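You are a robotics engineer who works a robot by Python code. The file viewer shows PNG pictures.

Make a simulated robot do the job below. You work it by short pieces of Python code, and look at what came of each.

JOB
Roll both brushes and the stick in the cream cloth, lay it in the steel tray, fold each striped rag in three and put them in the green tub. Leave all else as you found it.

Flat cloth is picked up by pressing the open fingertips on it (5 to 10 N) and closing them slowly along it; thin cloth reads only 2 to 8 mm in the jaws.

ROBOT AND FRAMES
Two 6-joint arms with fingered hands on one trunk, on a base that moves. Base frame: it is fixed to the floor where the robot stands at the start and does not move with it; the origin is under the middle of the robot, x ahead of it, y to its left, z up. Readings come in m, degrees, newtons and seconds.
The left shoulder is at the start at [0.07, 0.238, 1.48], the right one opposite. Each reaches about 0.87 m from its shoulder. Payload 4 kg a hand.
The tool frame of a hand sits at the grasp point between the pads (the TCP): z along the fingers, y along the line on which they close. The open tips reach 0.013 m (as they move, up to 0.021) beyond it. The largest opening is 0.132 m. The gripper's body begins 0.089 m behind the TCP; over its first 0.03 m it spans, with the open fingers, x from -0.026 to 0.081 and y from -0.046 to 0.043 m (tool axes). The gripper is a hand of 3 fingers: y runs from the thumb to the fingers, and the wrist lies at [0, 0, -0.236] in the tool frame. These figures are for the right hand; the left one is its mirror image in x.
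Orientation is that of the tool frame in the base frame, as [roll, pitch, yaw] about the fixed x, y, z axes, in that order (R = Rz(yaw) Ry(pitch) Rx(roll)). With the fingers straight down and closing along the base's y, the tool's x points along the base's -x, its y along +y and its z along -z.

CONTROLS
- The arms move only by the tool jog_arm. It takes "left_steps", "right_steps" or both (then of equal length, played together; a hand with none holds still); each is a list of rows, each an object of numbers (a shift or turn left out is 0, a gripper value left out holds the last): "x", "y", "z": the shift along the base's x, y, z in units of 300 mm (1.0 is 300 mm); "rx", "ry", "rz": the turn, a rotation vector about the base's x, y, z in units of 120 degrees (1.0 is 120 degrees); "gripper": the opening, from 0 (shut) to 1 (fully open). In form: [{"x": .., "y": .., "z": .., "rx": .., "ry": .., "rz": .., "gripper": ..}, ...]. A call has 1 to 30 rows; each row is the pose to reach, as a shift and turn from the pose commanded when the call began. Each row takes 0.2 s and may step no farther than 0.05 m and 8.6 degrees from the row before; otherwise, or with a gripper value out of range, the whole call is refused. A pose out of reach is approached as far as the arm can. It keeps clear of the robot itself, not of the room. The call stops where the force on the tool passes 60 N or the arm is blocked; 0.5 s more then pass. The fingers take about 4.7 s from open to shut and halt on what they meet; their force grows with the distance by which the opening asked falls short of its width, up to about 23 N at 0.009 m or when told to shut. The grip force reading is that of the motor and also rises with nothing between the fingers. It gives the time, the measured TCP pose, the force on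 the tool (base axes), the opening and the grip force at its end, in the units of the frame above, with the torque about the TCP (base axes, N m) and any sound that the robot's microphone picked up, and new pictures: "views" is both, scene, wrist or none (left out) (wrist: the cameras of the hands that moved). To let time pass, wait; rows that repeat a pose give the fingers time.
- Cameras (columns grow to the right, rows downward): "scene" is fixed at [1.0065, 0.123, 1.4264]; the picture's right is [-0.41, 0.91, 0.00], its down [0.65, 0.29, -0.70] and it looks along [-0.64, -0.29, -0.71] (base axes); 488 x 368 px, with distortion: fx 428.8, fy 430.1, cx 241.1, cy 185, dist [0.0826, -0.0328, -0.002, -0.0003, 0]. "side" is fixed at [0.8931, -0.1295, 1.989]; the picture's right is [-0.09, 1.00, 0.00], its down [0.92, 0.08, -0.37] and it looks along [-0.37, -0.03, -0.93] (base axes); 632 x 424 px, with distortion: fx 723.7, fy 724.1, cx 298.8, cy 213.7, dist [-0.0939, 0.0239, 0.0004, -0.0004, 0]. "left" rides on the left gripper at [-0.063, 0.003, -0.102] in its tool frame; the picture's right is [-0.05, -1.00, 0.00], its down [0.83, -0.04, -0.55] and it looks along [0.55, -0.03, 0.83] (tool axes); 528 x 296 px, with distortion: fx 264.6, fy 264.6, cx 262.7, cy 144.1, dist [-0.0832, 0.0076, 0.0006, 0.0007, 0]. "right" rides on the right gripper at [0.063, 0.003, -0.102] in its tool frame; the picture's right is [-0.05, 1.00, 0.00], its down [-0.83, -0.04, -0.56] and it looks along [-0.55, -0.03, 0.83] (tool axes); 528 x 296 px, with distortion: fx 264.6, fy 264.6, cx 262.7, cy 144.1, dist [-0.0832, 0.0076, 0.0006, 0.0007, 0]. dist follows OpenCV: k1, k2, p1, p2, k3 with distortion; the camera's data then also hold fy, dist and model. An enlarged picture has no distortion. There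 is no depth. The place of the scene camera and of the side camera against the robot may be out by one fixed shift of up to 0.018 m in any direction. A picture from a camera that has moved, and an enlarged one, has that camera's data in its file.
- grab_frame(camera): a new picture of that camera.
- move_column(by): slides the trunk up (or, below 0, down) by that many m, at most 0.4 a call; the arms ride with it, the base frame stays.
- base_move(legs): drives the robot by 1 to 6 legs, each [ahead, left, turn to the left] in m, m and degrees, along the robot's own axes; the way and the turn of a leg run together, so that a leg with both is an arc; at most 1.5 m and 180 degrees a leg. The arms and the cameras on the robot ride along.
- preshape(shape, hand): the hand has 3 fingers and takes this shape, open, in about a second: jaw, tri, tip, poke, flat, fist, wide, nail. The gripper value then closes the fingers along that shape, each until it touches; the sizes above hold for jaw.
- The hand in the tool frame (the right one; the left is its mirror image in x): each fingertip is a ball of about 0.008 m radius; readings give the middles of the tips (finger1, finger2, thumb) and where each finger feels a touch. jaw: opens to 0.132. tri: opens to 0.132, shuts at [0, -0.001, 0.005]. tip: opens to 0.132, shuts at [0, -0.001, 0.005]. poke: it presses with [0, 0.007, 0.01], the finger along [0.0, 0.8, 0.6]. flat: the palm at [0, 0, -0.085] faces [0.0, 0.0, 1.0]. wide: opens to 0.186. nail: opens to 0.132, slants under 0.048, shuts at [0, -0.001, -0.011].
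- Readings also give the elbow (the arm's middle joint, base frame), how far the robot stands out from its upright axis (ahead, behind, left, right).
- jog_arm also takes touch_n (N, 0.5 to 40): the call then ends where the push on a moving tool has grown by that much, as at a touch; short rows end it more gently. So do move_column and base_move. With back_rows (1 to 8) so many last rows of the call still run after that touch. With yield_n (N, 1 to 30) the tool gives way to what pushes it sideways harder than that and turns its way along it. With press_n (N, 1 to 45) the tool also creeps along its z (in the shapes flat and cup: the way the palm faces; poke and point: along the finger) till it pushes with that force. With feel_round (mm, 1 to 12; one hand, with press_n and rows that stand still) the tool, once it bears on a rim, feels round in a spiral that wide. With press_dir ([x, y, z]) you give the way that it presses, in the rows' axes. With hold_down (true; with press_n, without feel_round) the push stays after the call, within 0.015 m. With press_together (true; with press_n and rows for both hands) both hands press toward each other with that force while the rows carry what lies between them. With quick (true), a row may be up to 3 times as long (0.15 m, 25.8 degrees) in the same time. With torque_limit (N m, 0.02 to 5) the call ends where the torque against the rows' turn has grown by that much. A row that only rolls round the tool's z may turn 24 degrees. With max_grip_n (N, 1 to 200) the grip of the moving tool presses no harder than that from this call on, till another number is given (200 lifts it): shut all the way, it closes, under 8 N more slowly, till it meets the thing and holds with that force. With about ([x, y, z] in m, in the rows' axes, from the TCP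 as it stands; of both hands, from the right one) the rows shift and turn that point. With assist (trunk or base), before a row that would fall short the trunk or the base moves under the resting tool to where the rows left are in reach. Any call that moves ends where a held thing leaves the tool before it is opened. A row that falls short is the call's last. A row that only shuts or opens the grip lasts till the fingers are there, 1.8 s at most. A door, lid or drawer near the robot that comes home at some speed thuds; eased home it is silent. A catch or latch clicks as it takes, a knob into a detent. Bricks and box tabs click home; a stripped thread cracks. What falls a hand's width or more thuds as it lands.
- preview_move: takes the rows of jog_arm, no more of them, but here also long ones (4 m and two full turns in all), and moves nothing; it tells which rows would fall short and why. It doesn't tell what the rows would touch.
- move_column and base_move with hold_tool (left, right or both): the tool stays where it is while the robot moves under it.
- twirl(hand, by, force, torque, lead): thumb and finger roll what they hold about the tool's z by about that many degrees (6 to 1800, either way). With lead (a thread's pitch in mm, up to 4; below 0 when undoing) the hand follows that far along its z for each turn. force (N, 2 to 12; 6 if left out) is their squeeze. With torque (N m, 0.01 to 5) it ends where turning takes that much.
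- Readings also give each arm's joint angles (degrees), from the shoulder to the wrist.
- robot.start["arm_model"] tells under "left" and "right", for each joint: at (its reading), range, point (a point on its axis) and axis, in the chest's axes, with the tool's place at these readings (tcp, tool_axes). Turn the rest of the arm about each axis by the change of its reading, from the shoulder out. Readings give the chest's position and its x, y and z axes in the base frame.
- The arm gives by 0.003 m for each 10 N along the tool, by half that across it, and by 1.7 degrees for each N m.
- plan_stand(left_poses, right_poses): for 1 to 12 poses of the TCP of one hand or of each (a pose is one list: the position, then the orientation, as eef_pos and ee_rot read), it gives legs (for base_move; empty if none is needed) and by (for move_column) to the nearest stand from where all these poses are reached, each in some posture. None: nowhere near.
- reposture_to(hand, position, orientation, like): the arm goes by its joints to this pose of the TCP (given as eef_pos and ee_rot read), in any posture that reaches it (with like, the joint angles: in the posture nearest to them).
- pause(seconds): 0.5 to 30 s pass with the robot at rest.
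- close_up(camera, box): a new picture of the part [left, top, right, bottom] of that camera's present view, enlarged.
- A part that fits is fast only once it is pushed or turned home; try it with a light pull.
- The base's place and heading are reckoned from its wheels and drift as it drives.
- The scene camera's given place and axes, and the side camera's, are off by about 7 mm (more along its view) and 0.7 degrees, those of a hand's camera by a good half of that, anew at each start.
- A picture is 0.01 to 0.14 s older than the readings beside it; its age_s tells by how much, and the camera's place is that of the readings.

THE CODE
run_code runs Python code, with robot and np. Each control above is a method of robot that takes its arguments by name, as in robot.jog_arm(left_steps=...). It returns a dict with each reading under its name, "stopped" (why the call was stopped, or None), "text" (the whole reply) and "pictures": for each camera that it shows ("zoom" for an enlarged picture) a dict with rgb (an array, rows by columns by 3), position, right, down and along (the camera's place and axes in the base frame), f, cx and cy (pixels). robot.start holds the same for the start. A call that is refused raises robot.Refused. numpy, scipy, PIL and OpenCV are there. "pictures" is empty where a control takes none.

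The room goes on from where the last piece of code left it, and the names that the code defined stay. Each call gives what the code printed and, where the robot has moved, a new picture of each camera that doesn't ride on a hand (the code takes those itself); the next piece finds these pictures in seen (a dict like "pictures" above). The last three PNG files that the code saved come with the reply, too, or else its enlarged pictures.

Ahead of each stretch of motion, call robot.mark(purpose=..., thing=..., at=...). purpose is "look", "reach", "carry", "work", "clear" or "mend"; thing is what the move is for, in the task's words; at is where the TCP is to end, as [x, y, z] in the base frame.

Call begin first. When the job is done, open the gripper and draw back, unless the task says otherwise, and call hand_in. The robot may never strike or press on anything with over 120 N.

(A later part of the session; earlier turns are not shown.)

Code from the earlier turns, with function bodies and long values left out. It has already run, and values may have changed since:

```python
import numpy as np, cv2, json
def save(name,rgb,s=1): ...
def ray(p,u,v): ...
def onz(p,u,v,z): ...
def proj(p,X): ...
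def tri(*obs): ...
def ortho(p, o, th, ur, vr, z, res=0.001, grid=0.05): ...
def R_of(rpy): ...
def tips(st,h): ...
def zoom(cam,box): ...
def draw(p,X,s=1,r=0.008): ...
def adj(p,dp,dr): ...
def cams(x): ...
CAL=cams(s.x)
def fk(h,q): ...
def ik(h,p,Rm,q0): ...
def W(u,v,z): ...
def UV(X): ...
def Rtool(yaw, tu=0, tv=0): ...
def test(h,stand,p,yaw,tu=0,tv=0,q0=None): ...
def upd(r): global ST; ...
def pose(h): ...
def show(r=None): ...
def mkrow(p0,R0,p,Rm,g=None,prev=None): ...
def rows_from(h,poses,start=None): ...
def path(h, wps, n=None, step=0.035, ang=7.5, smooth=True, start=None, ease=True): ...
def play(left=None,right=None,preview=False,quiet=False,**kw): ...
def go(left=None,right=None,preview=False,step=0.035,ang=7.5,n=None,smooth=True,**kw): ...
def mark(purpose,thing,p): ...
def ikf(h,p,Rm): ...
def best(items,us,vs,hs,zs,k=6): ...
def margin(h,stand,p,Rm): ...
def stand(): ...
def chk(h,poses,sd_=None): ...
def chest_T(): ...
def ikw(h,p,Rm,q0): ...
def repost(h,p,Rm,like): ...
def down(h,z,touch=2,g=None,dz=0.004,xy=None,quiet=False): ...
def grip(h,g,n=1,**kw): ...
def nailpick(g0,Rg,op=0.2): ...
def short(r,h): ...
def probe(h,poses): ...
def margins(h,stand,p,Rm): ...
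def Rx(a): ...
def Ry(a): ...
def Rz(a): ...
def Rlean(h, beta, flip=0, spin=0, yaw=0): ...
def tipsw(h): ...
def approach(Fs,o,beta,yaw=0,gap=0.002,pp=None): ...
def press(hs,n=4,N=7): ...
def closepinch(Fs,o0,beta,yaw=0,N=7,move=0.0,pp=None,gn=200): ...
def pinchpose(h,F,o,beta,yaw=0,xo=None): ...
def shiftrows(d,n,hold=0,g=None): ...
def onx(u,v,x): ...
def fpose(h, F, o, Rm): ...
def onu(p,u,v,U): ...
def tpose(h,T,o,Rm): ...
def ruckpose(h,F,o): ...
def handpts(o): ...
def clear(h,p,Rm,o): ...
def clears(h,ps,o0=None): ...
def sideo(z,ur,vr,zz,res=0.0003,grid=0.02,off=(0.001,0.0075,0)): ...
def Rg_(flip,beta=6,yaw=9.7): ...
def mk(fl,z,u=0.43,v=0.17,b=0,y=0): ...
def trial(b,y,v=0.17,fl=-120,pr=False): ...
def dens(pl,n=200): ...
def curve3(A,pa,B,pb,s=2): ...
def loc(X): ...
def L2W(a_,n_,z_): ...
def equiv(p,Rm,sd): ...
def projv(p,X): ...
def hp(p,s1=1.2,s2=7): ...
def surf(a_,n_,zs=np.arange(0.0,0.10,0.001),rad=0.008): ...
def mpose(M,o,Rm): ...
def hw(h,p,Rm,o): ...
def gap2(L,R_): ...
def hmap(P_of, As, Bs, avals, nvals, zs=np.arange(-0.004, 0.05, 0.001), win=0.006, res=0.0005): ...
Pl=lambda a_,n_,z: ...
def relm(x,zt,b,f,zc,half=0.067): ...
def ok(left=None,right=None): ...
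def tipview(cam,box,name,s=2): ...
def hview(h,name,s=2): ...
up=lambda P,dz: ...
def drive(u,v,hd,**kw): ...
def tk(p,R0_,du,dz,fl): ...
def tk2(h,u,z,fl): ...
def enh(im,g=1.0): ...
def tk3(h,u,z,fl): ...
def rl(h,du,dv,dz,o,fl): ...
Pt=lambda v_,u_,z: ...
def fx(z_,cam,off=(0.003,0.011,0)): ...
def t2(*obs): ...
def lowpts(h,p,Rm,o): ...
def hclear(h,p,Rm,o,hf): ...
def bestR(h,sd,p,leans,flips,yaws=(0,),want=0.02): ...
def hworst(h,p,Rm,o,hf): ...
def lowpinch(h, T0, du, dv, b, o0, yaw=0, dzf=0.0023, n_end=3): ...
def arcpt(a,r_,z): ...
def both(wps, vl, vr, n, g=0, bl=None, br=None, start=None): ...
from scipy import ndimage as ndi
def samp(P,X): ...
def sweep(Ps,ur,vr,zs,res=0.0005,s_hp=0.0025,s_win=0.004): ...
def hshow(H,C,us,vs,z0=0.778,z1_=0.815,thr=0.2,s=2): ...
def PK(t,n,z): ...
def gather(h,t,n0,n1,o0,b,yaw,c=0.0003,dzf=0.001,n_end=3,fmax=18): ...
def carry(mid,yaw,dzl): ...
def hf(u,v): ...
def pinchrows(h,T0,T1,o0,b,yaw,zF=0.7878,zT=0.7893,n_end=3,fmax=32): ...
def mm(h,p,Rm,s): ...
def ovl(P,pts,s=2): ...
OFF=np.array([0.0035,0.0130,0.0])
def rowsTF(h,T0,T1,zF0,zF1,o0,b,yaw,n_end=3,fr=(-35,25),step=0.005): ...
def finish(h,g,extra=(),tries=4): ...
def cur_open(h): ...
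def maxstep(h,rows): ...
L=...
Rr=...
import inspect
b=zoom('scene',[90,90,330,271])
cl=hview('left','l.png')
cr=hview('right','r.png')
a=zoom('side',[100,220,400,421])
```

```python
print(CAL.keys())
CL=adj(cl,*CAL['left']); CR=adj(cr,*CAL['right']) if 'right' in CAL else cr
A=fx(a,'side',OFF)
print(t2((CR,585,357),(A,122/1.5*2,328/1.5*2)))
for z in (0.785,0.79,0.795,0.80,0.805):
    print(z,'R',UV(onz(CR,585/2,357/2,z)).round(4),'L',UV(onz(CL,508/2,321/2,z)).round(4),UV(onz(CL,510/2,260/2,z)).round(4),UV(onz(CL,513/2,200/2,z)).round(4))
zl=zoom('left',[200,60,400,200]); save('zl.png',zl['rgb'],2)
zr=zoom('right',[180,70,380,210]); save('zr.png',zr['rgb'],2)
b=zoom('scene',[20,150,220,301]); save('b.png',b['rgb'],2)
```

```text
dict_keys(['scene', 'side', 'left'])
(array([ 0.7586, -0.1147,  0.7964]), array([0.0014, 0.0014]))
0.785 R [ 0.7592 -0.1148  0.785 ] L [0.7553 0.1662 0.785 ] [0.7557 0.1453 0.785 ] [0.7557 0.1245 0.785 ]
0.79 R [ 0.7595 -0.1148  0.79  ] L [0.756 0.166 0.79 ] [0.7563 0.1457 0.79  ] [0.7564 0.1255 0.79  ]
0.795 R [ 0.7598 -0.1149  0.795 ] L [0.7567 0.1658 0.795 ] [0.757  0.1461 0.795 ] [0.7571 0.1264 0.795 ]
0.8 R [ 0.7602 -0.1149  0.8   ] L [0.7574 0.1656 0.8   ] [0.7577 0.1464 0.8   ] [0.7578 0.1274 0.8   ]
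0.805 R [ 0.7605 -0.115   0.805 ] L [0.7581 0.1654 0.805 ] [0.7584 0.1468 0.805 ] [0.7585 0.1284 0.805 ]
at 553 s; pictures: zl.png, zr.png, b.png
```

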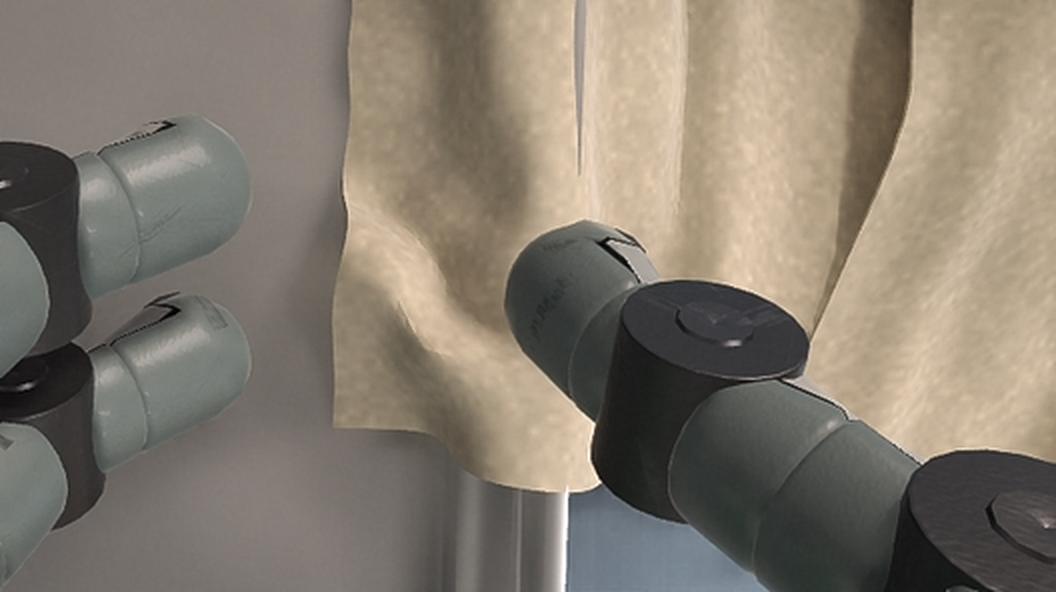

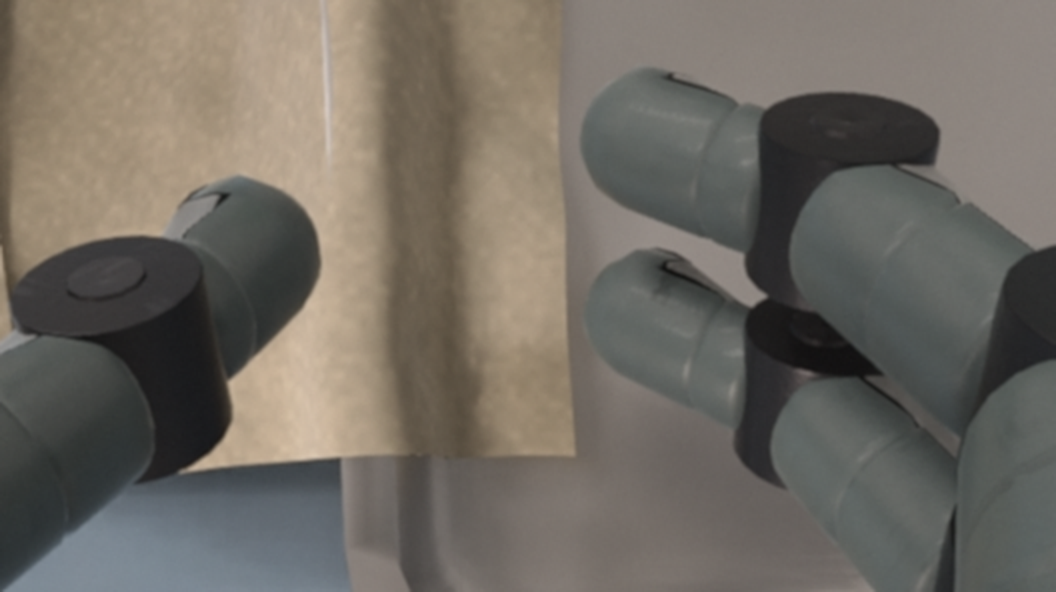

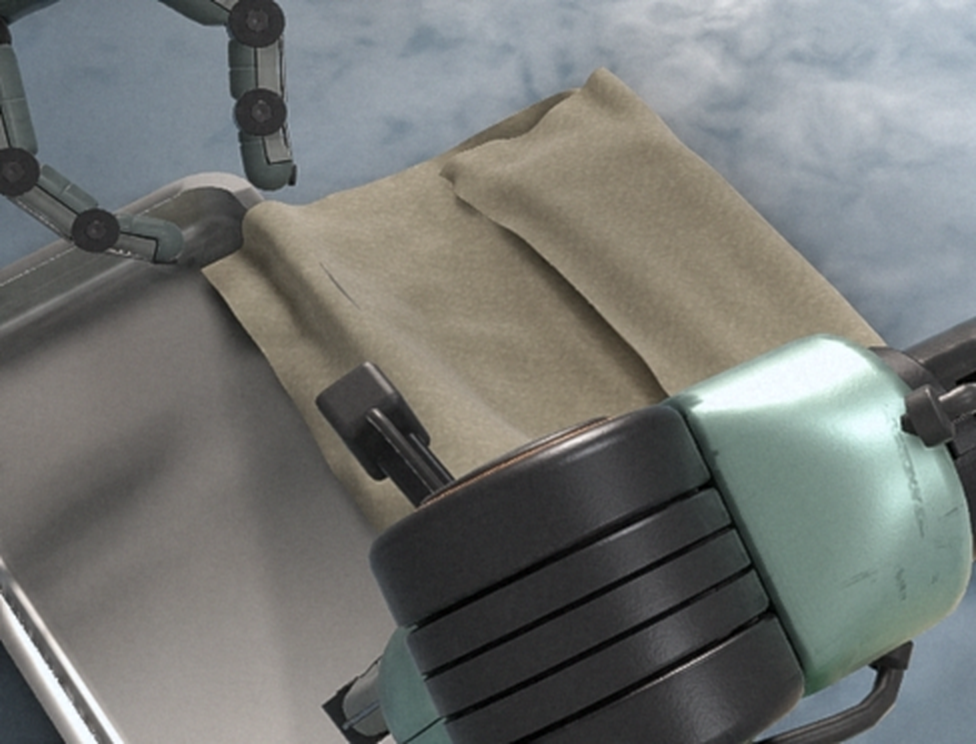

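```python
for k,v_ in list(globals().items()):
    if isinstance(v_,dict) and 'rgb' in v_ and 'position' in v_:
        P=UV(v_['position'])
        if 0.55<P[0]<0.85 and P[2]<1.1: print(k,P.round(3),v_['rgb'].shape)
```

```text
B [ 0.711 -0.128  0.914] (296, 528, 3)
pr0 [0.63  0.059 1.052] (296, 528, 3)
A1 [0.817 0.076 0.942] (296, 528, 3)
B1 [0.817 0.007 0.943] (296, 528, 3)
cl [0.781 0.159 0.964] (296, 528, 3)
cr [ 0.771 -0.117  0.958] (296, 528, 3)
zl [0.781 0.159 0.964] (296, 528, 3)
zr [ 0.771 -0.117  0.958] (296, 528, 3)
c_ [ 0.813 -0.035  1.05 ] (296, 528, 3)
A0 [0.817 0.076 0.942] (296, 528, 3)
B0 [0.817 0.006 0.942] (296, 528, 3)
A2 [0.817 0.075 0.968] (296, 528, 3)
B2 [0.817 0.006 0.968] (296, 528, 3)
A3 [0.817 0.075 0.985] (296, 528, 3)
B3 [0.817 0.007 0.985] (296, 528, 3)
ZR [ 0.603 -0.079  1.015] (296, 528, 3)
ZLz [0.615 0.141 1.072] (296, 528, 3)
AL [0.802 0.172 0.934] (296, 528, 3)
CL [0.781 0.159 0.965] (296, 528, 3)
CR [ 0.771 -0.117  0.958] (296, 528, 3)
at 553 s; pictures: none, as the robot has not moved
```

```python
S=fx(seen['side'],'side',OFF)
print(t2((CL,508,321),(S,284*2,408*2)))
def hf2(u,v):
    u=np.asarray(u); v=np.asarray(v)
    tray=(u>0.722)&(u<0.883)&(v>-0.150)&(v<0.232)
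    d=np.minimum(np.minimum(u-0.735,0.871-u),np.minimum(v+0.137,0.219-v))
    tub=(u>0.725)&(u<1.0)&(v>0.255)&(v<0.66)
    return np.where(tub,0.85,np.where(tray,np.clip(0.805-d*22/7,0.783,0.805),0.780))
for h,v_ in (('left',0.143),('right',-0.097)):
    for b_ in (25,30,35,42):
        for f_ in (12,18,24):
            Rm=Rlean(h,b_,f_); o=0.028
            p=fpose(h,(0.771,v_,0.7935),o,Rm); T=p-tpose(h,np.zeros(3),o,Rm)
            p2=fpose(h,(0.751,v_,0.7935),o,Rm); T2=p2-tpose(h,np.zeros(3),o,Rm)
            print(h,b_,f_,'T',T.round(3),hworst(h,p,Rm,o,hf2),round(hclear(h,p,Rm,o,hf2),4),mm(h,p,Rm,stand()),'|',round(hclear(h,p2,Rm,o,hf2),4),mm(h,p2,Rm,stand()))
```

```text
(array([0.7563, 0.1663, 0.7886]), array([0.0006, 0.0006]))
left 25 12 T [0.728 0.133 0.809] (3.7, 30, [0.771, 0.143, 0.794]) -0.0071   36w | 0.001   26w
left 25 18 T [0.73  0.133 0.813] (3.7, 30, [0.771, 0.143, 0.794]) -0.0027   32w | 0.001   19w
left 25 24 T [0.732 0.133 0.817] (3.7, 30, [0.771, 0.143, 0.794]) 0.001   10f | 0.001   17w
left 30 12 T [0.728 0.133 0.81 ] (3.7, 30, [0.771, 0.143, 0.794]) -0.0062   41w | 0.001   32w
left 30 18 T [0.73  0.133 0.814] (3.7, 30, [0.771, 0.143, 0.794]) -0.0019   34f | 0.001   24w
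left 30 24 T [0.733 0.133 0.818] (3.7, 30, [0.771, 0.143, 0.794]) 0.001   12f | 0.001   21w
left 35 12 T [0.729 0.134 0.81 ] (3.7, 30, [0.771, 0.143, 0.794]) -0.0054   48w | 0.001   39w
left 35 18 T [0.731 0.134 0.815] (3.7, 30, [0.771, 0.143, 0.794]) -0.0011   33f | 0.001   31w
left 35 24 T [0.733 0.134 0.819] (3.7, 30, [0.771, 0.143, 0.794]) 0.001   12f | 0.001   26w
left 42 12 T [0.729 0.135 0.811] (3.7, 30, [0.771, 0.143, 0.794]) -0.0044   49f | 0.001   49w
left 42 18 T [0.731 0.135 0.816] (3.7, 30, [0.771, 0.143, 0.794]) -0.0001   30f | 0.001   40w
left 42 24 T [0.733 0.135 0.82 ] (3.7, 30, [0.771, 0.143, 0.794]) 0.001   11f | 0.001   29f
right 25 12 T [ 0.728 -0.087  0.809] (3.7, 15, [0.771, -0.097, 0.794]) -0.0071   30w | 0.001   21w
right 25 18 T [ 0.73  -0.087  0.813] (3.7, 15, [0.771, -0.097, 0.794]) -0.0027   25w | 0.001   13w
right 25 24 T [ 0.732 -0.087  0.817] (3.7, 15, [0.771, -0.097, 0.794]) 0.001   14f | 0.001   10w
right 30 12 T [ 0.728 -0.087  0.81 ] (3.7, 15, [0.771, -0.097, 0.794]) -0.0062   36w | 0.001   28w
right 30 18 T [ 0.73  -0.087  0.814] (3.7, 15, [0.771, -0.097, 0.794]) -0.0019   30w | 0.001   19w
right 30 24 T [ 0.733 -0.087  0.818] (3.7, 15, [0.771, -0.097, 0.794]) 0.001   14f | 0.001   14w
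right 35 12 T [ 0.729 -0.088  0.81 ] (3.7, 15, [0.771, -0.097, 0.794]) -0.0054   42w | 0.001   35w
right 35 18 T [ 0.731 -0.088  0.815] (3.7, 15, [0.771, -0.097, 0.794]) -0.0011   34f | 0.001   26w
right 35 24 T [ 0.733 -0.088  0.819] (3.7, 15, [0.771, -0.097, 0.794]) 0.001   13f | 0.001   20w
right 42 12 T [ 0.729 -0.089  0.811] (3.7, 15, [0.771, -0.097, 0.794]) -0.0044   48f | 0.001   46w
right 42 18 T [ 0.731 -0.089  0.816] (3.7, 15, [0.771, -0.097, 0.794]) -0.0001   29f | 0.001   36w
right 42 24 T [ 0.733 -0.089  0.82 ] (3.7, 15, [0.771, -0.097, 0.794]) 0.001   10f | 0.001   28f
at 553 s; pictures: none, as the robot has not moved
```

```python
VV={'left':0.138,'right':-0.097}
rows={}
for h in ('left','right'):
    Rm=Rlean(h,35,21); o=0.03
    p=fpose(h,(0.773,VV[h],0.7955),o,Rm)
    rows[h]=path(h,[(p+[0.001,0,0.015],Rlean(h,36,18),o/.132),(p,Rm,o/.132)],n=5)
    print(h,[round(hclear(h,x[0],x[1],o,hf2),4) for x in rows[h]],maxstep(h,rows[h]),chk(h,rows[h]))
assert ok(rows['left'],rows['right'])
r=play(left=rows['left'],right=rows['right'])
cl2=hview('left','l.png'); cr2=hview('right','r.png')
```

```text
left [np.float64(0.0303), np.float64(0.0245), np.float64(0.0188), np.float64(0.0114), np.float64(0.003)] (0.0095, 3.35) (0.022, 'far', 4)
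right [np.float64(0.0248), np.float64(0.0223), np.float64(0.0184), np.float64(0.0117), np.float64(0.003)] (0.0086, 3.66) (0.023, 'far', 4)
left uvz [0.7556 0.1313 0.8142] z [-0.3  -0.58 -0.76] y [ 0.93 -0.01 -0.36] open 0.0298 gf 0.1 F [0.7 1.1 2.7] q [40.7, -1.4, 0.0, 48.0, 36.0, -105.6, 12.1]
right uvz [ 0.7557 -0.0897  0.8136] z [-0.29  0.57 -0.76] y [ 0.93  0.   -0.36] open 0.0304 gf 0.1 F [-0.5 -1.9  1.5] q [40.2, 3.3, 0.0, 48.7, 38.7, -107.4, 9.8]
t 554.5 stopped None chest [0.211 0.041 1.256] base [0.2089, -0.0491, -23.3]
  | left joints allow a turn about the tool's z of: [180.0, -160.0]
  | right joints allow a turn about the tool's z of: [160.0, -180.0]
at 555 s; pictures: scene, side, l.png, r.png
```

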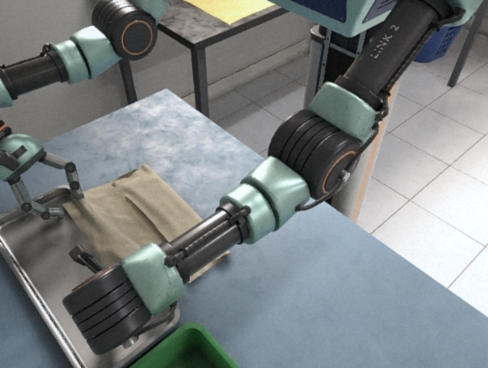

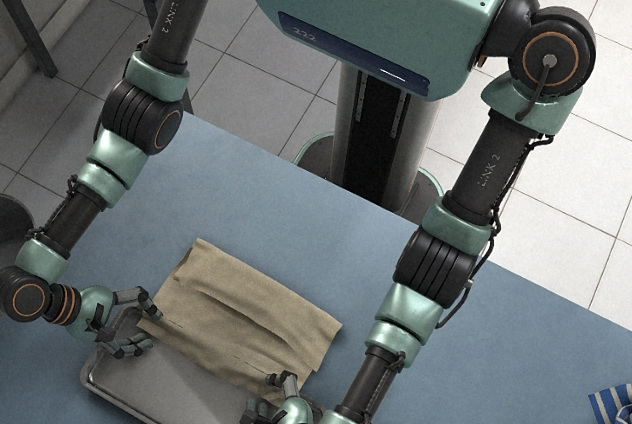

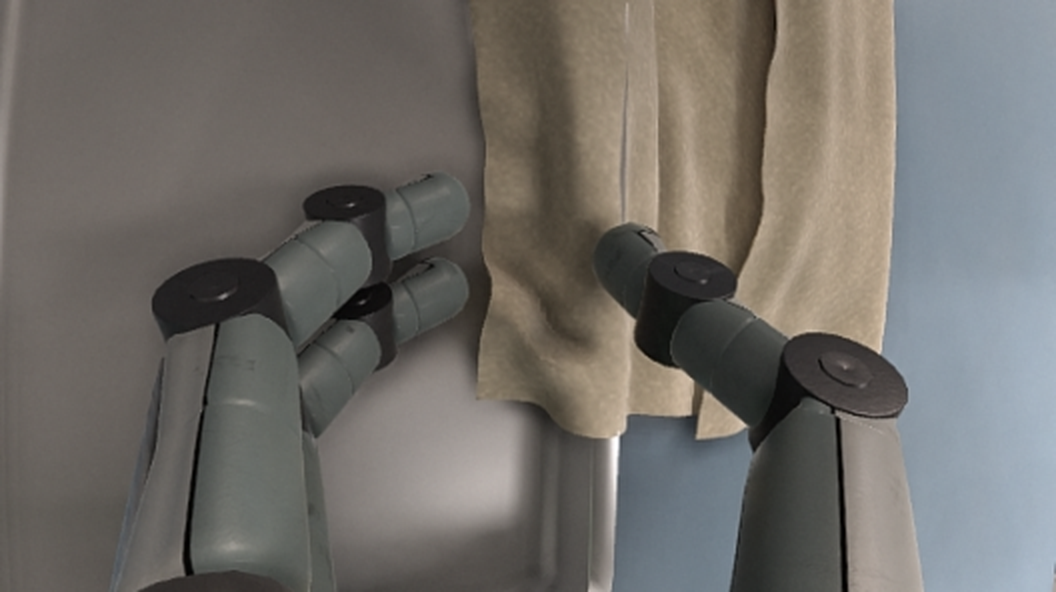

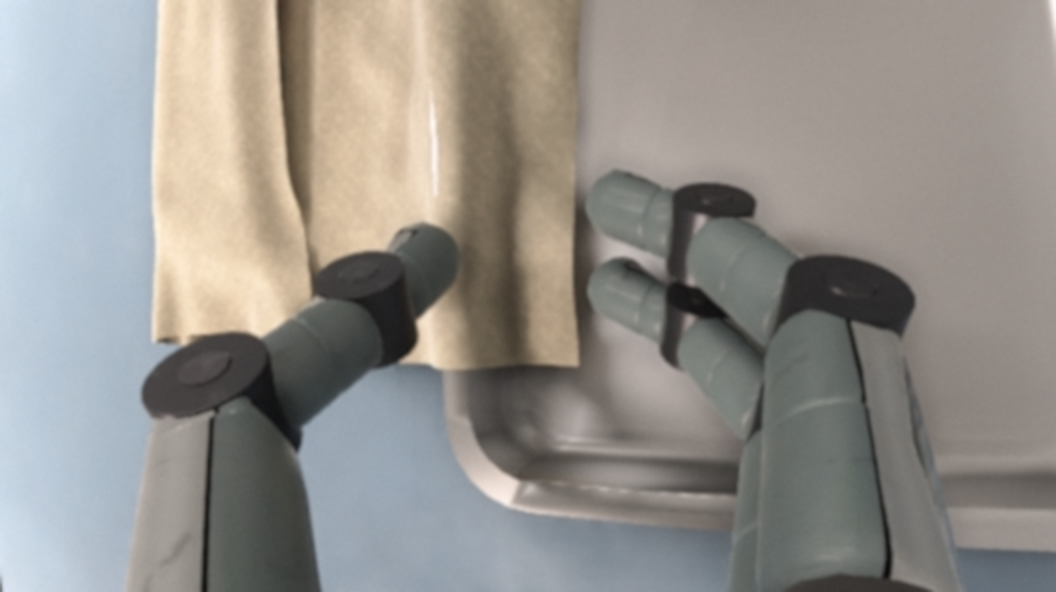

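```python
def edge_pts(P,xr,ys,side):
    im=np.asarray(P['rgb']).astype(float); g=im[...,0]-im[...,2]   # cloth is yellower than the tray
    g=g/(im.sum(-1)+1)*300
    out=[]
    for y in ys:
        row=ndi.gaussian_filter1d(g[y-1:y+2,xr[0]:xr[1]].mean(0),0.8); d=np.gradient(row)*side
        i=int(d.argmax()); 
        if 0<i<len(d)-1: i=i+0.5*(d[i-1]-d[i+1])/(d[i-1]-2*d[i]+d[i+1])
        out.append(((xr[0]+i)*2,y*2))
    return out
CL2=adj(cl2,*CAL['left'])
pa=edge_pts(cl2,(236,256),range(60,198,10),1); pb=edge_pts(cl,(245,270),range(20,160,4),1)
print(curve3(CL2,pa,CL,pb).round(4))
pa=edge_pts(cr2,(278,293),range(60,182,15),-1); pb=edge_pts(cr,(280,295),range(20,178,4),-1)
print(curve3(cr2,pa,cr,pb).round(4))
print(t2((CL2,476,398),(CL,508,321)),t2((cr2,579,366),(cr,585,357)))
print(tipsw('left').round(4),tipsw('right').round(4))
```

```text
[[0.7588 0.0897 0.7891 0.    ]
 [0.7573 0.0951 0.7891 0.    ]
 [0.7573 0.1008 0.7901 0.0001]
 [0.7575 0.1062 0.7894 0.    ]
 [0.7565 0.1114 0.7878 0.    ]
 [0.7561 0.1169 0.7887 0.0001]
 [0.7573 0.1227 0.7901 0.    ]
 [0.758  0.1284 0.7935 0.    ]
 [0.7587 0.1338 0.8013 0.0001]
 [0.7587 0.1388 0.8013 0.    ]
 [0.7594 0.1439 0.7999 0.    ]
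 [0.7593 0.149  0.7973 0.0001]
 [0.7584 0.1545 0.7935 0.    ]
 [0.7581 0.1595 0.7943 0.0001]]
[[ 0.7607 -0.0479  0.7867  0.0001]
 [ 0.7599 -0.056   0.7865  0.0001]
 [ 0.7599 -0.0646  0.7872  0.0001]
 [ 0.7601 -0.0728  0.7862  0.    ]
 [ 0.7608 -0.0813  0.7904  0.0001]
 [ 0.761  -0.0893  0.7923  0.0001]
 [ 0.7607 -0.0971  0.7913  0.0001]
 [ 0.7603 -0.1049  0.7898  0.0001]
 [ 0.7603 -0.1129  0.7898  0.0001]]
(array([0.7553, 0.1659, 0.7867]), array([0.0003, 0.0003])) (array([ 0.7594, -0.1147,  0.7892]), array([0.0001, 0.0001]))
[[0.7771 0.1181 0.809 ]
 [0.773  0.138  0.796 ]
 [0.732  0.1287 0.8201]] [[ 0.7781 -0.0761  0.808 ]
 [ 0.7727 -0.0961  0.7953]
 [ 0.7326 -0.0877  0.8194]]
at 555 s; pictures: none, as the robot has not moved
```

```python
o=0.03
Rm=Rlean('left',35,21)
Ls=[(fpose('left',F,o,Rm),Rm,o/.132) for F in [(0.770,0.139,0.7938),(0.762,0.139,0.7935),(0.755,0.140,0.7935),(0.752,0.140,0.7937)]]
Rs=[]
for T,f in [((0.7335,-0.0885,0.8175),19.5),((0.7335,-0.0885,0.8155),18),((0.733,-0.0885,0.8145),18),((0.733,-0.0885,0.8145),18)]:
    Rm=Rlean('right',35,f); p=tpose('right',T,o,Rm); Rs.append((p,Rm,o/.132)); print((p-fpose('right',np.zeros(3),o,Rm)).round(4),round(hclear('right',p,Rm,o,hf2),4))
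print([round(hclear('left',x[0],x[1],o,hf2),4) for x in Ls])
assert ok(Ls,Rs)
r=play(left=Ls,right=Rs)
cl3=hview('left','l.png'); cr3=hview('right','r.png'); print(tipsw('right').round(4))
```

```text
[ 0.7752 -0.0978  0.7946] 0.0017
[ 0.7758 -0.0978  0.7937] -0.0003
[ 0.7753 -0.0978  0.7927] -0.0013
[ 0.7753 -0.0978  0.7927] -0.0013
[np.float64(0.0013), np.float64(0.001), np.float64(0.001), np.float64(0.0012)]
left uvz [0.7335 0.1325 0.8119] z [-0.29 -0.57 -0.77] y [ 0.93 -0.   -0.36] open 0.0298 gf 0.0 F [0.7 0.9 2.5] q [34.7, -1.5, 0.0, 58.0, 36.1, -108.7, 14.3]
right uvz [ 0.7564 -0.0915  0.8111] z [-0.25  0.57 -0.78] y [ 0.95 -0.   -0.31] open 0.0295 gf 0.0 F [-0.1 -1.9  2.8] q [37.9, 3.5, 0.0, 53.1, 38.6, -106.5, 9.7]
t 556.5 stopped None chest [0.211 0.041 1.256] base [0.2089, -0.0491, -23.3]
  | right_touch: [-, [-0.0161, 0.0223, 0.0149], -]
  | left joints allow a turn about the tool's z of: [180.0, -150.0]
  | right joints allow a turn about the tool's z of: [160.0, -180.0]
[[ 0.779  -0.0781  0.8065]
 [ 0.773  -0.0978  0.793 ]
 [ 0.733  -0.0893  0.8158]]
at 557 s; pictures: scene, side, l.png, r.png
```

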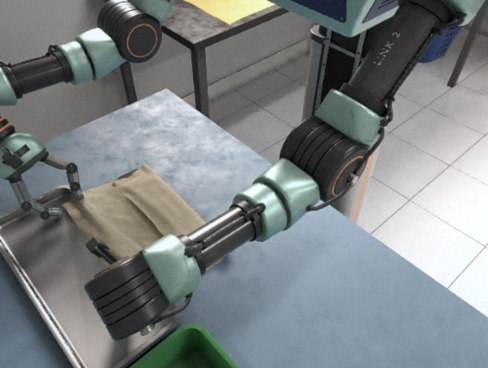

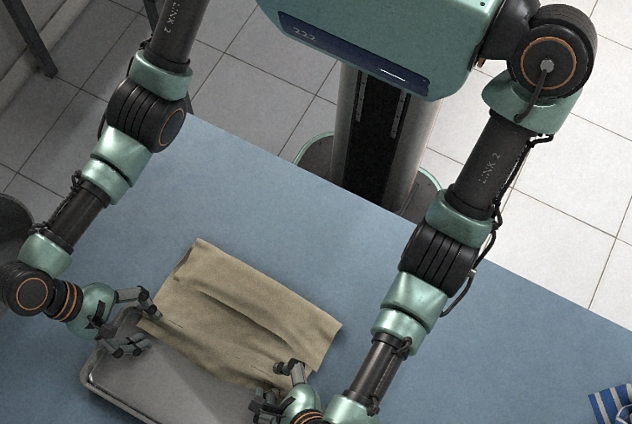

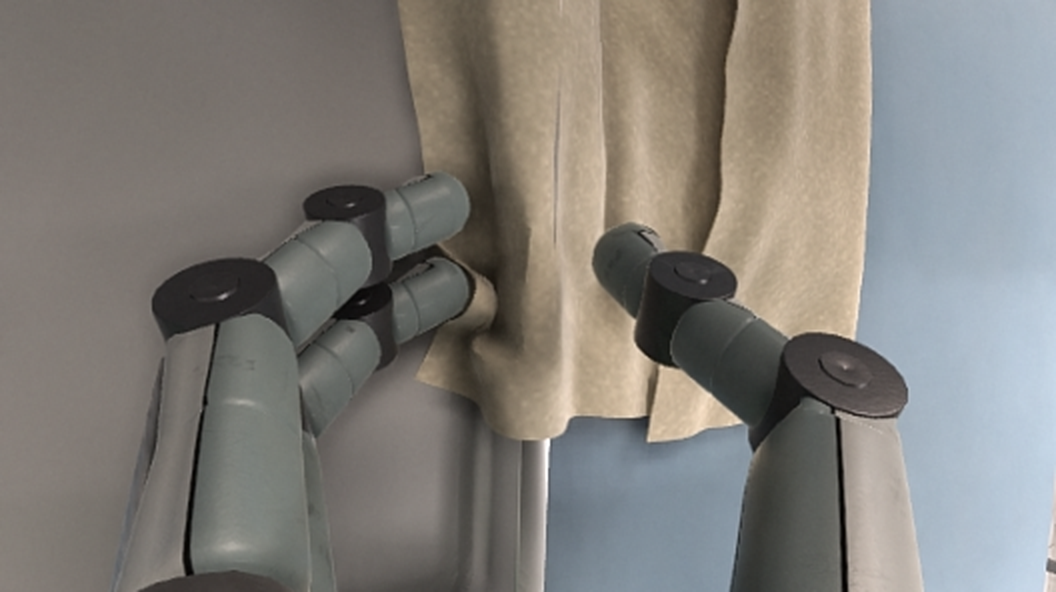

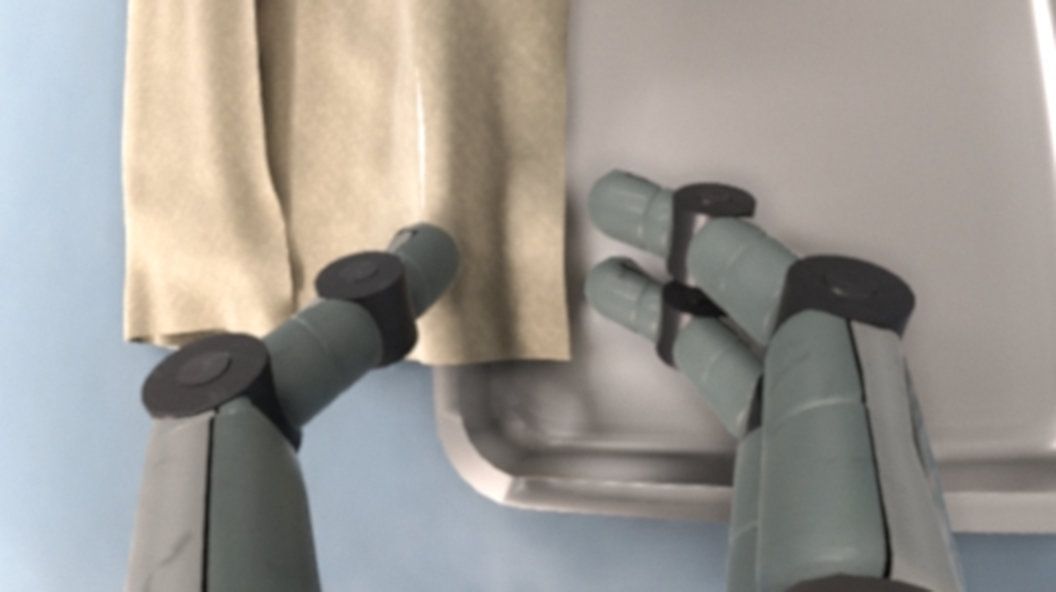

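```python
zl=zoom('left',[190,100,310,200]); save('zl.png',enh(zl['rgb']) if True else zl['rgb'],2)
a=zoom('side',[230,340,330,424]); save('a.png',a['rgb'],1.5)
```

```text
at 557 s; pictures: zl.png, a.png
```

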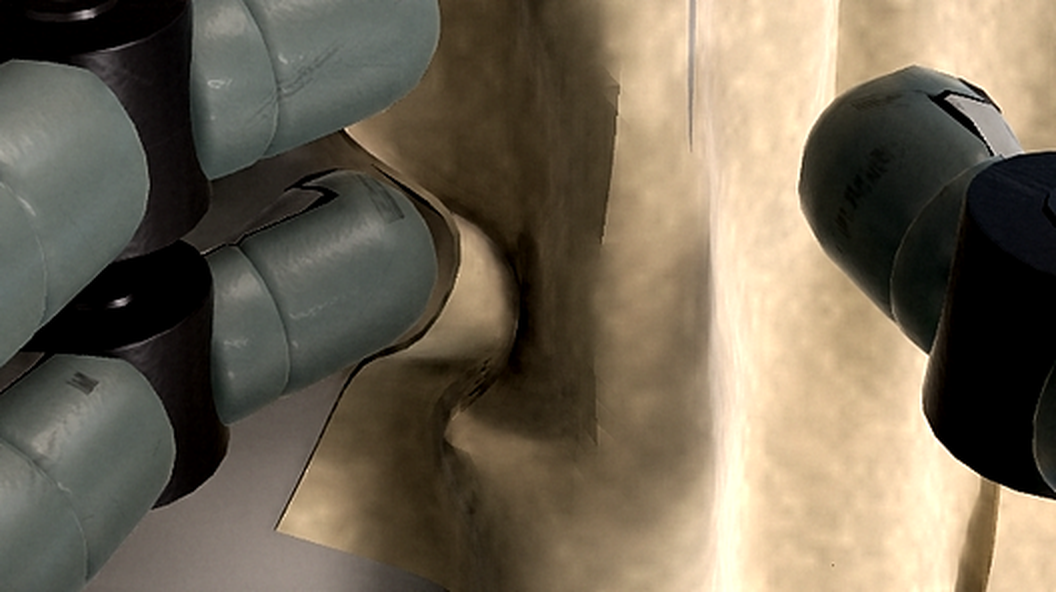

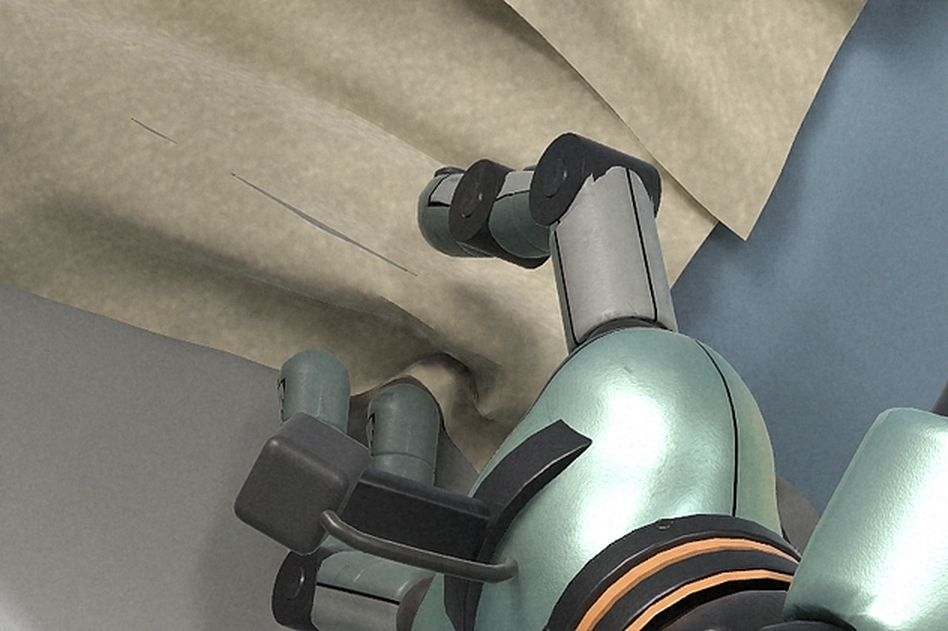

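```python
def solveTF(h,T,zF,o,b,fr=(5,25)):
    oe=max(o,0.002); fs=np.linspace(fr[0],fr[1],81); err=[]
    for f in fs:
        Rm=Rlean(h,b,f); p=tpose(h,T,oe,Rm); F=p-fpose(h,np.zeros(3),oe,Rm); err.append(abs(F[2]-zF))
    f=fs[int(np.argmin(err))]; Rm=Rlean(h,b,f); p=tpose(h,T,oe,Rm); F=p-fpose(h,np.zeros(3),oe,Rm)
    return (p,Rm,o/.132),F,f
Rs=[];Ls=[]
for T,zF,o in [((0.733,-0.089,0.8137),0.7935,0.03),((0.727,-0.089,0.8135),0.7935,0.03),((0.721,-0.089,0.8135),0.7935,0.03),((0.720,-0.089,0.8137),0.7935,0.03)]:
    x,F,f=solveTF('right',T,zF,o,35); Rs.append(x); print('R',F.round(4),f,round(hclear('right',x[0],x[1],o,hf2),4))
print(maxstep('right',Rs),ok(None,Rs))
mark('reach','cream cloth (tail corners)',Rs[-1][0])
r=play(right=Rs)
cr3=hview('right','r.png'); print(tipsw('right').round(4))
```

```text
R [ 0.7761 -0.0983  0.7935] 15.75 -0.0021
R [ 0.7702 -0.0983  0.7935] 15.5 -0.0023
R [ 0.7642 -0.0983  0.7935] 15.5 0.0008
R [ 0.7631 -0.0983  0.7935] 15.75 0.001
(0.006, 2.48) True
left uvz [0.7337 0.1327 0.8121] z [-0.29 -0.57 -0.77] y [ 0.93 -0.   -0.36] open 0.0298 gf 0.2 F [0.8 1.  2.6] q [34.8, -1.5, 0.0, 57.9, 36.1, -108.6, 14.3]
right uvz [ 0.744  -0.0911  0.8105] z [-0.21  0.58 -0.79] y [ 0.97  0.   -0.26] open 0.0298 gf 0.1 F [-0.3 -1.8  3.2] q [32.5, 3.9, 0.0, 62.1, 39.9, -106.9, 10.3]
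t 557.6 stopped None chest [0.211 0.041 1.256] base [0.2089, -0.0491, -23.3]
  | right_touch: [-, [-0.0162, 0.0221, 0.0144], -]
  | right joints allow a turn about the tool's z of: [160.0, -180.0]
[[ 0.7669 -0.0776  0.8072]
 [ 0.7628 -0.0978  0.7926]
 [ 0.7204 -0.089   0.814 ]]
at 558 s; pictures: scene, side, r.png
```

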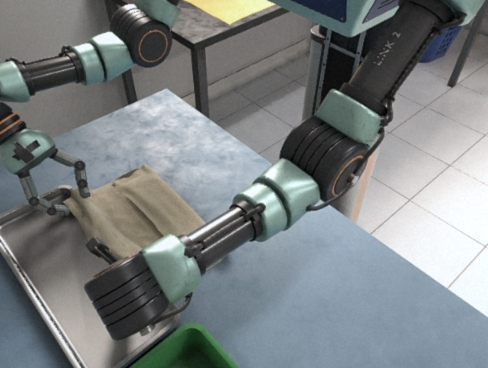

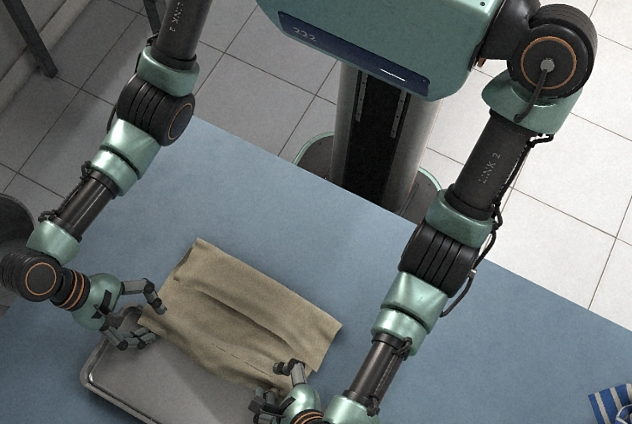

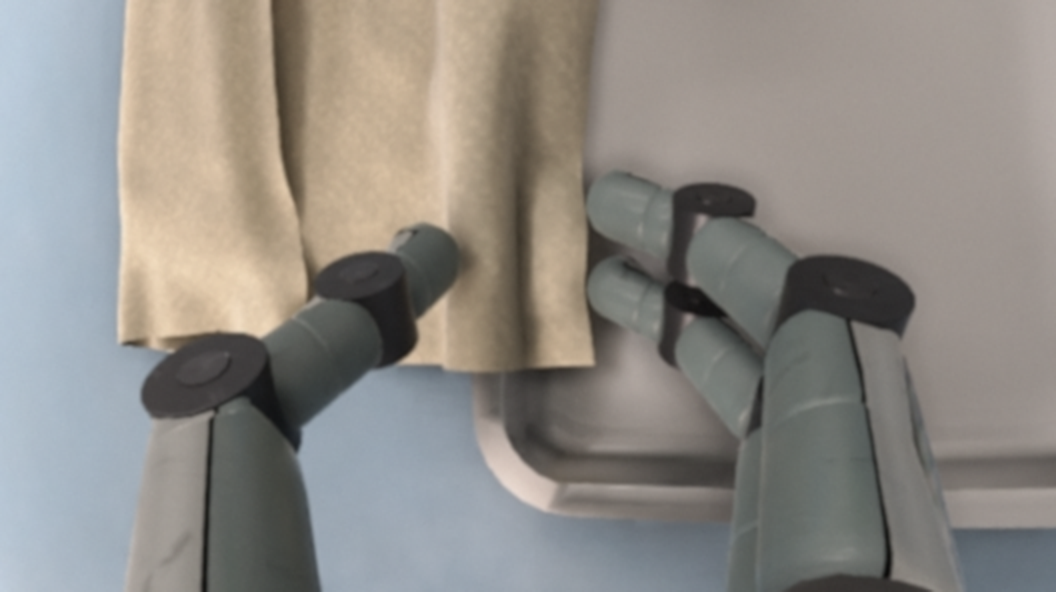

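```python
Rs=[];Ls=[]
for T,zF,o in [((0.719,-0.089,0.8125),0.7932,0.025),((0.721,-0.089,0.8122),0.7932,0.020),((0.724,-0.089,0.8122),0.7935,0.015),((0.728,-0.089,0.8122),0.795,0.010),((0.733,-0.089,0.8125),0.798,0.005),((0.737,-0.089,0.813),0.802,0.0),((0.737,-0.089,0.8135),0.803,0.0),((0.737,-0.089,0.814),0.804,0.0)]:
    x,F,f=solveTF('right',T,zF,o,35,fr=(5,22)); Rs.append(x); print('R',F.round(4),f,round(hclear('right',x[0],x[1],o,hf2),4))
for T,zF,o in [((0.714,0.131,0.8140),0.7937,0.026),((0.719,0.131,0.8125),0.7937,0.021),((0.724,0.131,0.8122),0.794,0.016),((0.729,0.131,0.8122),0.7955,0.011),((0.734,0.131,0.8125),0.798,0.005),((0.738,0.131,0.813),0.802,0.0),((0.738,0.131,0.8135),0.803,0.0),((0.738,0.131,0.814),0.804,0.0)]:
    x,F,f=solveTF('left',T,zF,o,35,fr=(5,22)); Ls.append(x); print('L',F.round(4),f,round(hclear('left',x[0],x[1],o,hf2),4))
print(maxstep('right',Rs),maxstep('left',Ls)); assert ok(Ls,Rs)
r=play(left=Ls,right=Rs)
cl3=hview('left','l.png'); cr3=hview('right','r.png')
```

```text
R [ 0.7571 -0.0983  0.7932] 16.475 -0.0002
R [ 0.7537 -0.0983  0.7932] 18.3875 -0.0005
R [ 0.7511 -0.0983  0.7935] 21.15 -0.0036
R [ 0.7502 -0.0983  0.795 ] 21.787499999999998 -0.0036
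R [ 0.7512 -0.0983  0.798 ] 19.237499999999997 -0.0033
R [ 0.7543 -0.0983  0.802 ] 10.3125 0.0001
R [ 0.7546 -0.0983  0.803 ] 8.825 0.0006
R [ 0.7549 -0.0983  0.804 ] 7.125 0.0012
L [0.7527 0.1403 0.7937] 17.5375 0.0012
L [0.7529 0.1403 0.7937] 17.5375 -0.0002
L [0.7526 0.1403 0.7939] 19.45 -0.0036
L [0.7528 0.1403 0.7955] 19.6625 -0.0036
L [0.7522 0.1403 0.798 ] 19.237499999999997 -0.0033
L [0.7553 0.1403 0.802 ] 10.3125 0.0001
L [0.7556 0.1403 0.803 ] 8.825 0.0006
L [0.7559 0.1403 0.804 ] 7.125 0.0012
(0.0036, 8.93) (0.0036, 8.92)
Traceback (most recent call last):
  File "code297", line 7, in <module>
    r=play(left=Ls,right=Rs)
  File "code7", line 68, in play
    r=upd(robot.jog_arm(**a,**kw))
          ~~~~~~~~~~~~~^^^^^^^^^^
Refused: row 6 steps farther than a row can; nothing moved
at 558 s; pictures: scene, side
```

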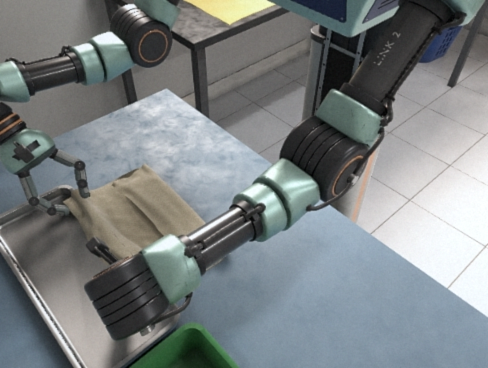

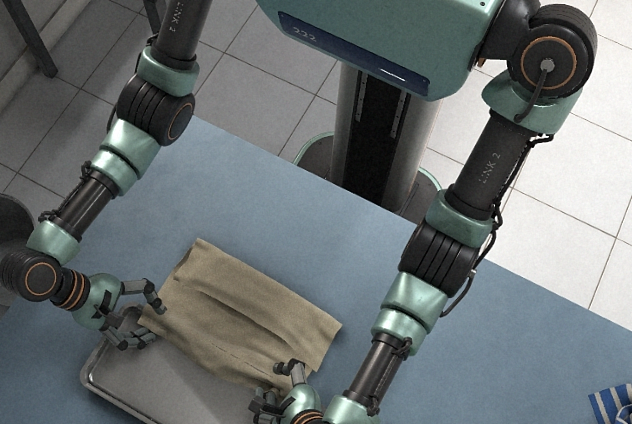

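```python
Rs=[];Ls=[]
for T,f,o in [((0.719,-0.089,0.8135),17,0.025),((0.721,-0.089,0.8135),19,0.020),((0.724,-0.089,0.8137),21,0.015),((0.728,-0.089,0.8137),21,0.010),((0.733,-0.089,0.8137),19,0.005),((0.737,-0.089,0.8137),16,0.0),((0.737,-0.089,0.814),13,0.0),((0.737,-0.089,0.8145),11,0.0)]:
    Rm=Rlean('right',35,f); p=tpose('right',T,max(o,0.002),Rm); Rs.append((p,Rm,o/.132)); print('R',(p-fpose('right',np.zeros(3),max(o,.002),Rm)).round(4),round(hclear('right',p,Rm,o,hf2),4))
for T,f,o in [((0.714,0.131,0.8145),19,0.026),((0.719,0.131,0.8135),19,0.021),((0.724,0.131,0.8137),21,0.016),((0.729,0.131,0.8137),21,0.011),((0.734,0.131,0.8137),19,0.005),((0.738,0.131,0.8137),16,0.0),((0.738,0.131,0.814),13,0.0),((0.738,0.131,0.8145),11,0.0)]:
    Rm=Rlean('left',35,f); p=tpose('left',T,max(o,0.002),Rm); Ls.append((p,Rm,o/.132))
print(maxstep('right',Rs),maxstep('left',Ls)); assert ok(Ls,Rs)
r=play(left=Ls,right=Rs)
cl3=hview('left','l.png'); cr3=hview('right','r.png')
```

```text
R [ 0.7569 -0.0983  0.7939] 0.0008
R [ 0.7535 -0.0983  0.7942] 0.0008
R [ 0.7511 -0.0983  0.795 ] -0.0021
R [ 0.7504 -0.0983  0.7968] -0.0021
R [ 0.7513 -0.0983  0.7993] -0.0021
R [ 0.7531 -0.0983  0.8011] 0.0007
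R [ 0.7538 -0.0983  0.8022] 0.0011
R [ 0.7542 -0.0983  0.8033] 0.0016
(0.0035, 3.0) (0.0028, 3.0)
left uvz [0.7479 0.1328 0.8161] z [-0.16 -0.57 -0.8 ] y [ 0.98  0.01 -0.2 ] open 0.0 gf 15.9 F [-0.   0.5  2.7] q [30.9, -1.5, 0.0, 66.5, 35.2, -104.8, 11.6]
right uvz [ 0.7469 -0.0914  0.8149] z [-0.17  0.57 -0.8 ] y [ 0.98  0.   -0.2 ] open 0.0065 gf 11.0 F [-1.1 -1.5  1.3] q [30.8, 3.9, 0.0, 66.4, 39.5, -106.1, 9.9]
t 559.6 stopped stopped in row 8 (right hand): the held thing left the tool; the commanded pose is now the measured one chest [0.21  0.041 1.256] base [0.2089, -0.0491, -23.3]
  | left_touch: [-, -, [0.004, -0.0123, 0.0139]]
  | right_touch: [-, -, [-0.0041, -0.007, 0.0121]]
  | left joints allow a turn about the tool's z of: [180.0, -160.0]
  | right joints allow a turn about the tool's z of: [160.0, -180.0]
  | stopped in row 8 (right hand): the held thing left the tool; the commanded pose is now the measured one
at 560 s; pictures: scene, side, l.png, r.png
```

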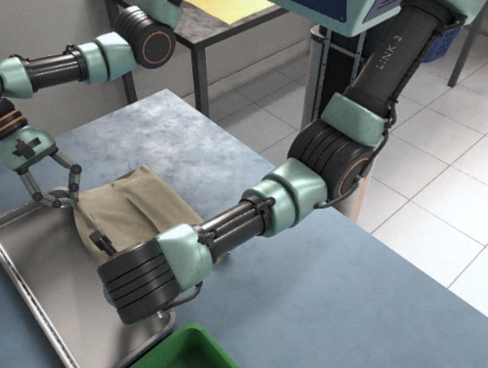

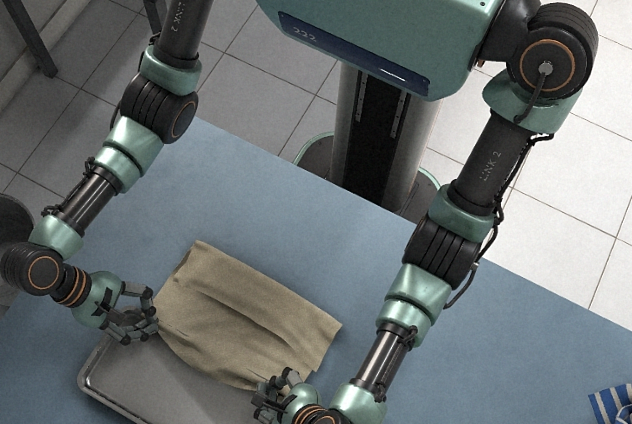

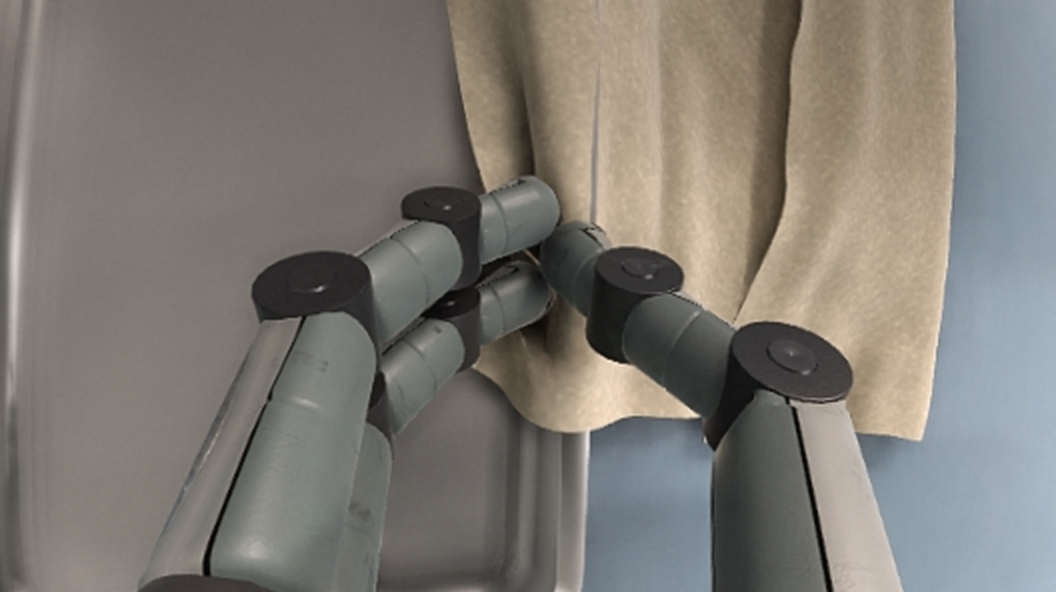

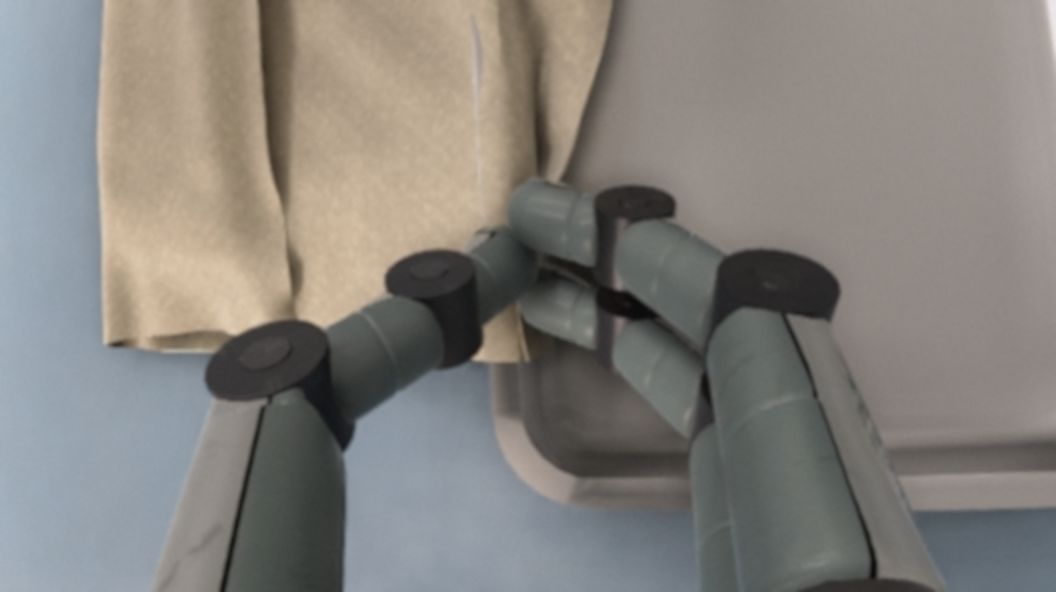

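```python
zl=zoom('left',[220,90,320,190]); save('zl.png',enh(zl['rgb']),2)
zr=zoom('right',[215,85,315,185]); save('zr.png',enh(zr['rgb']),2)
b=zoom('scene',[30,160,120,230]); save('b.png',b['rgb'],2)
print(tipsw('left').round(4),tipsw('right').round(4))
```

```text
[[0.7506 0.1207 0.8186]
 [0.7473 0.1401 0.8051]
 [0.7363 0.1302 0.8154]] [[ 0.7541 -0.0798  0.8181]
 [ 0.751  -0.0999  0.8044]
 [ 0.7399 -0.0903  0.8154]]
at 560 s; pictures: zl.png, zr.png, b.png
```

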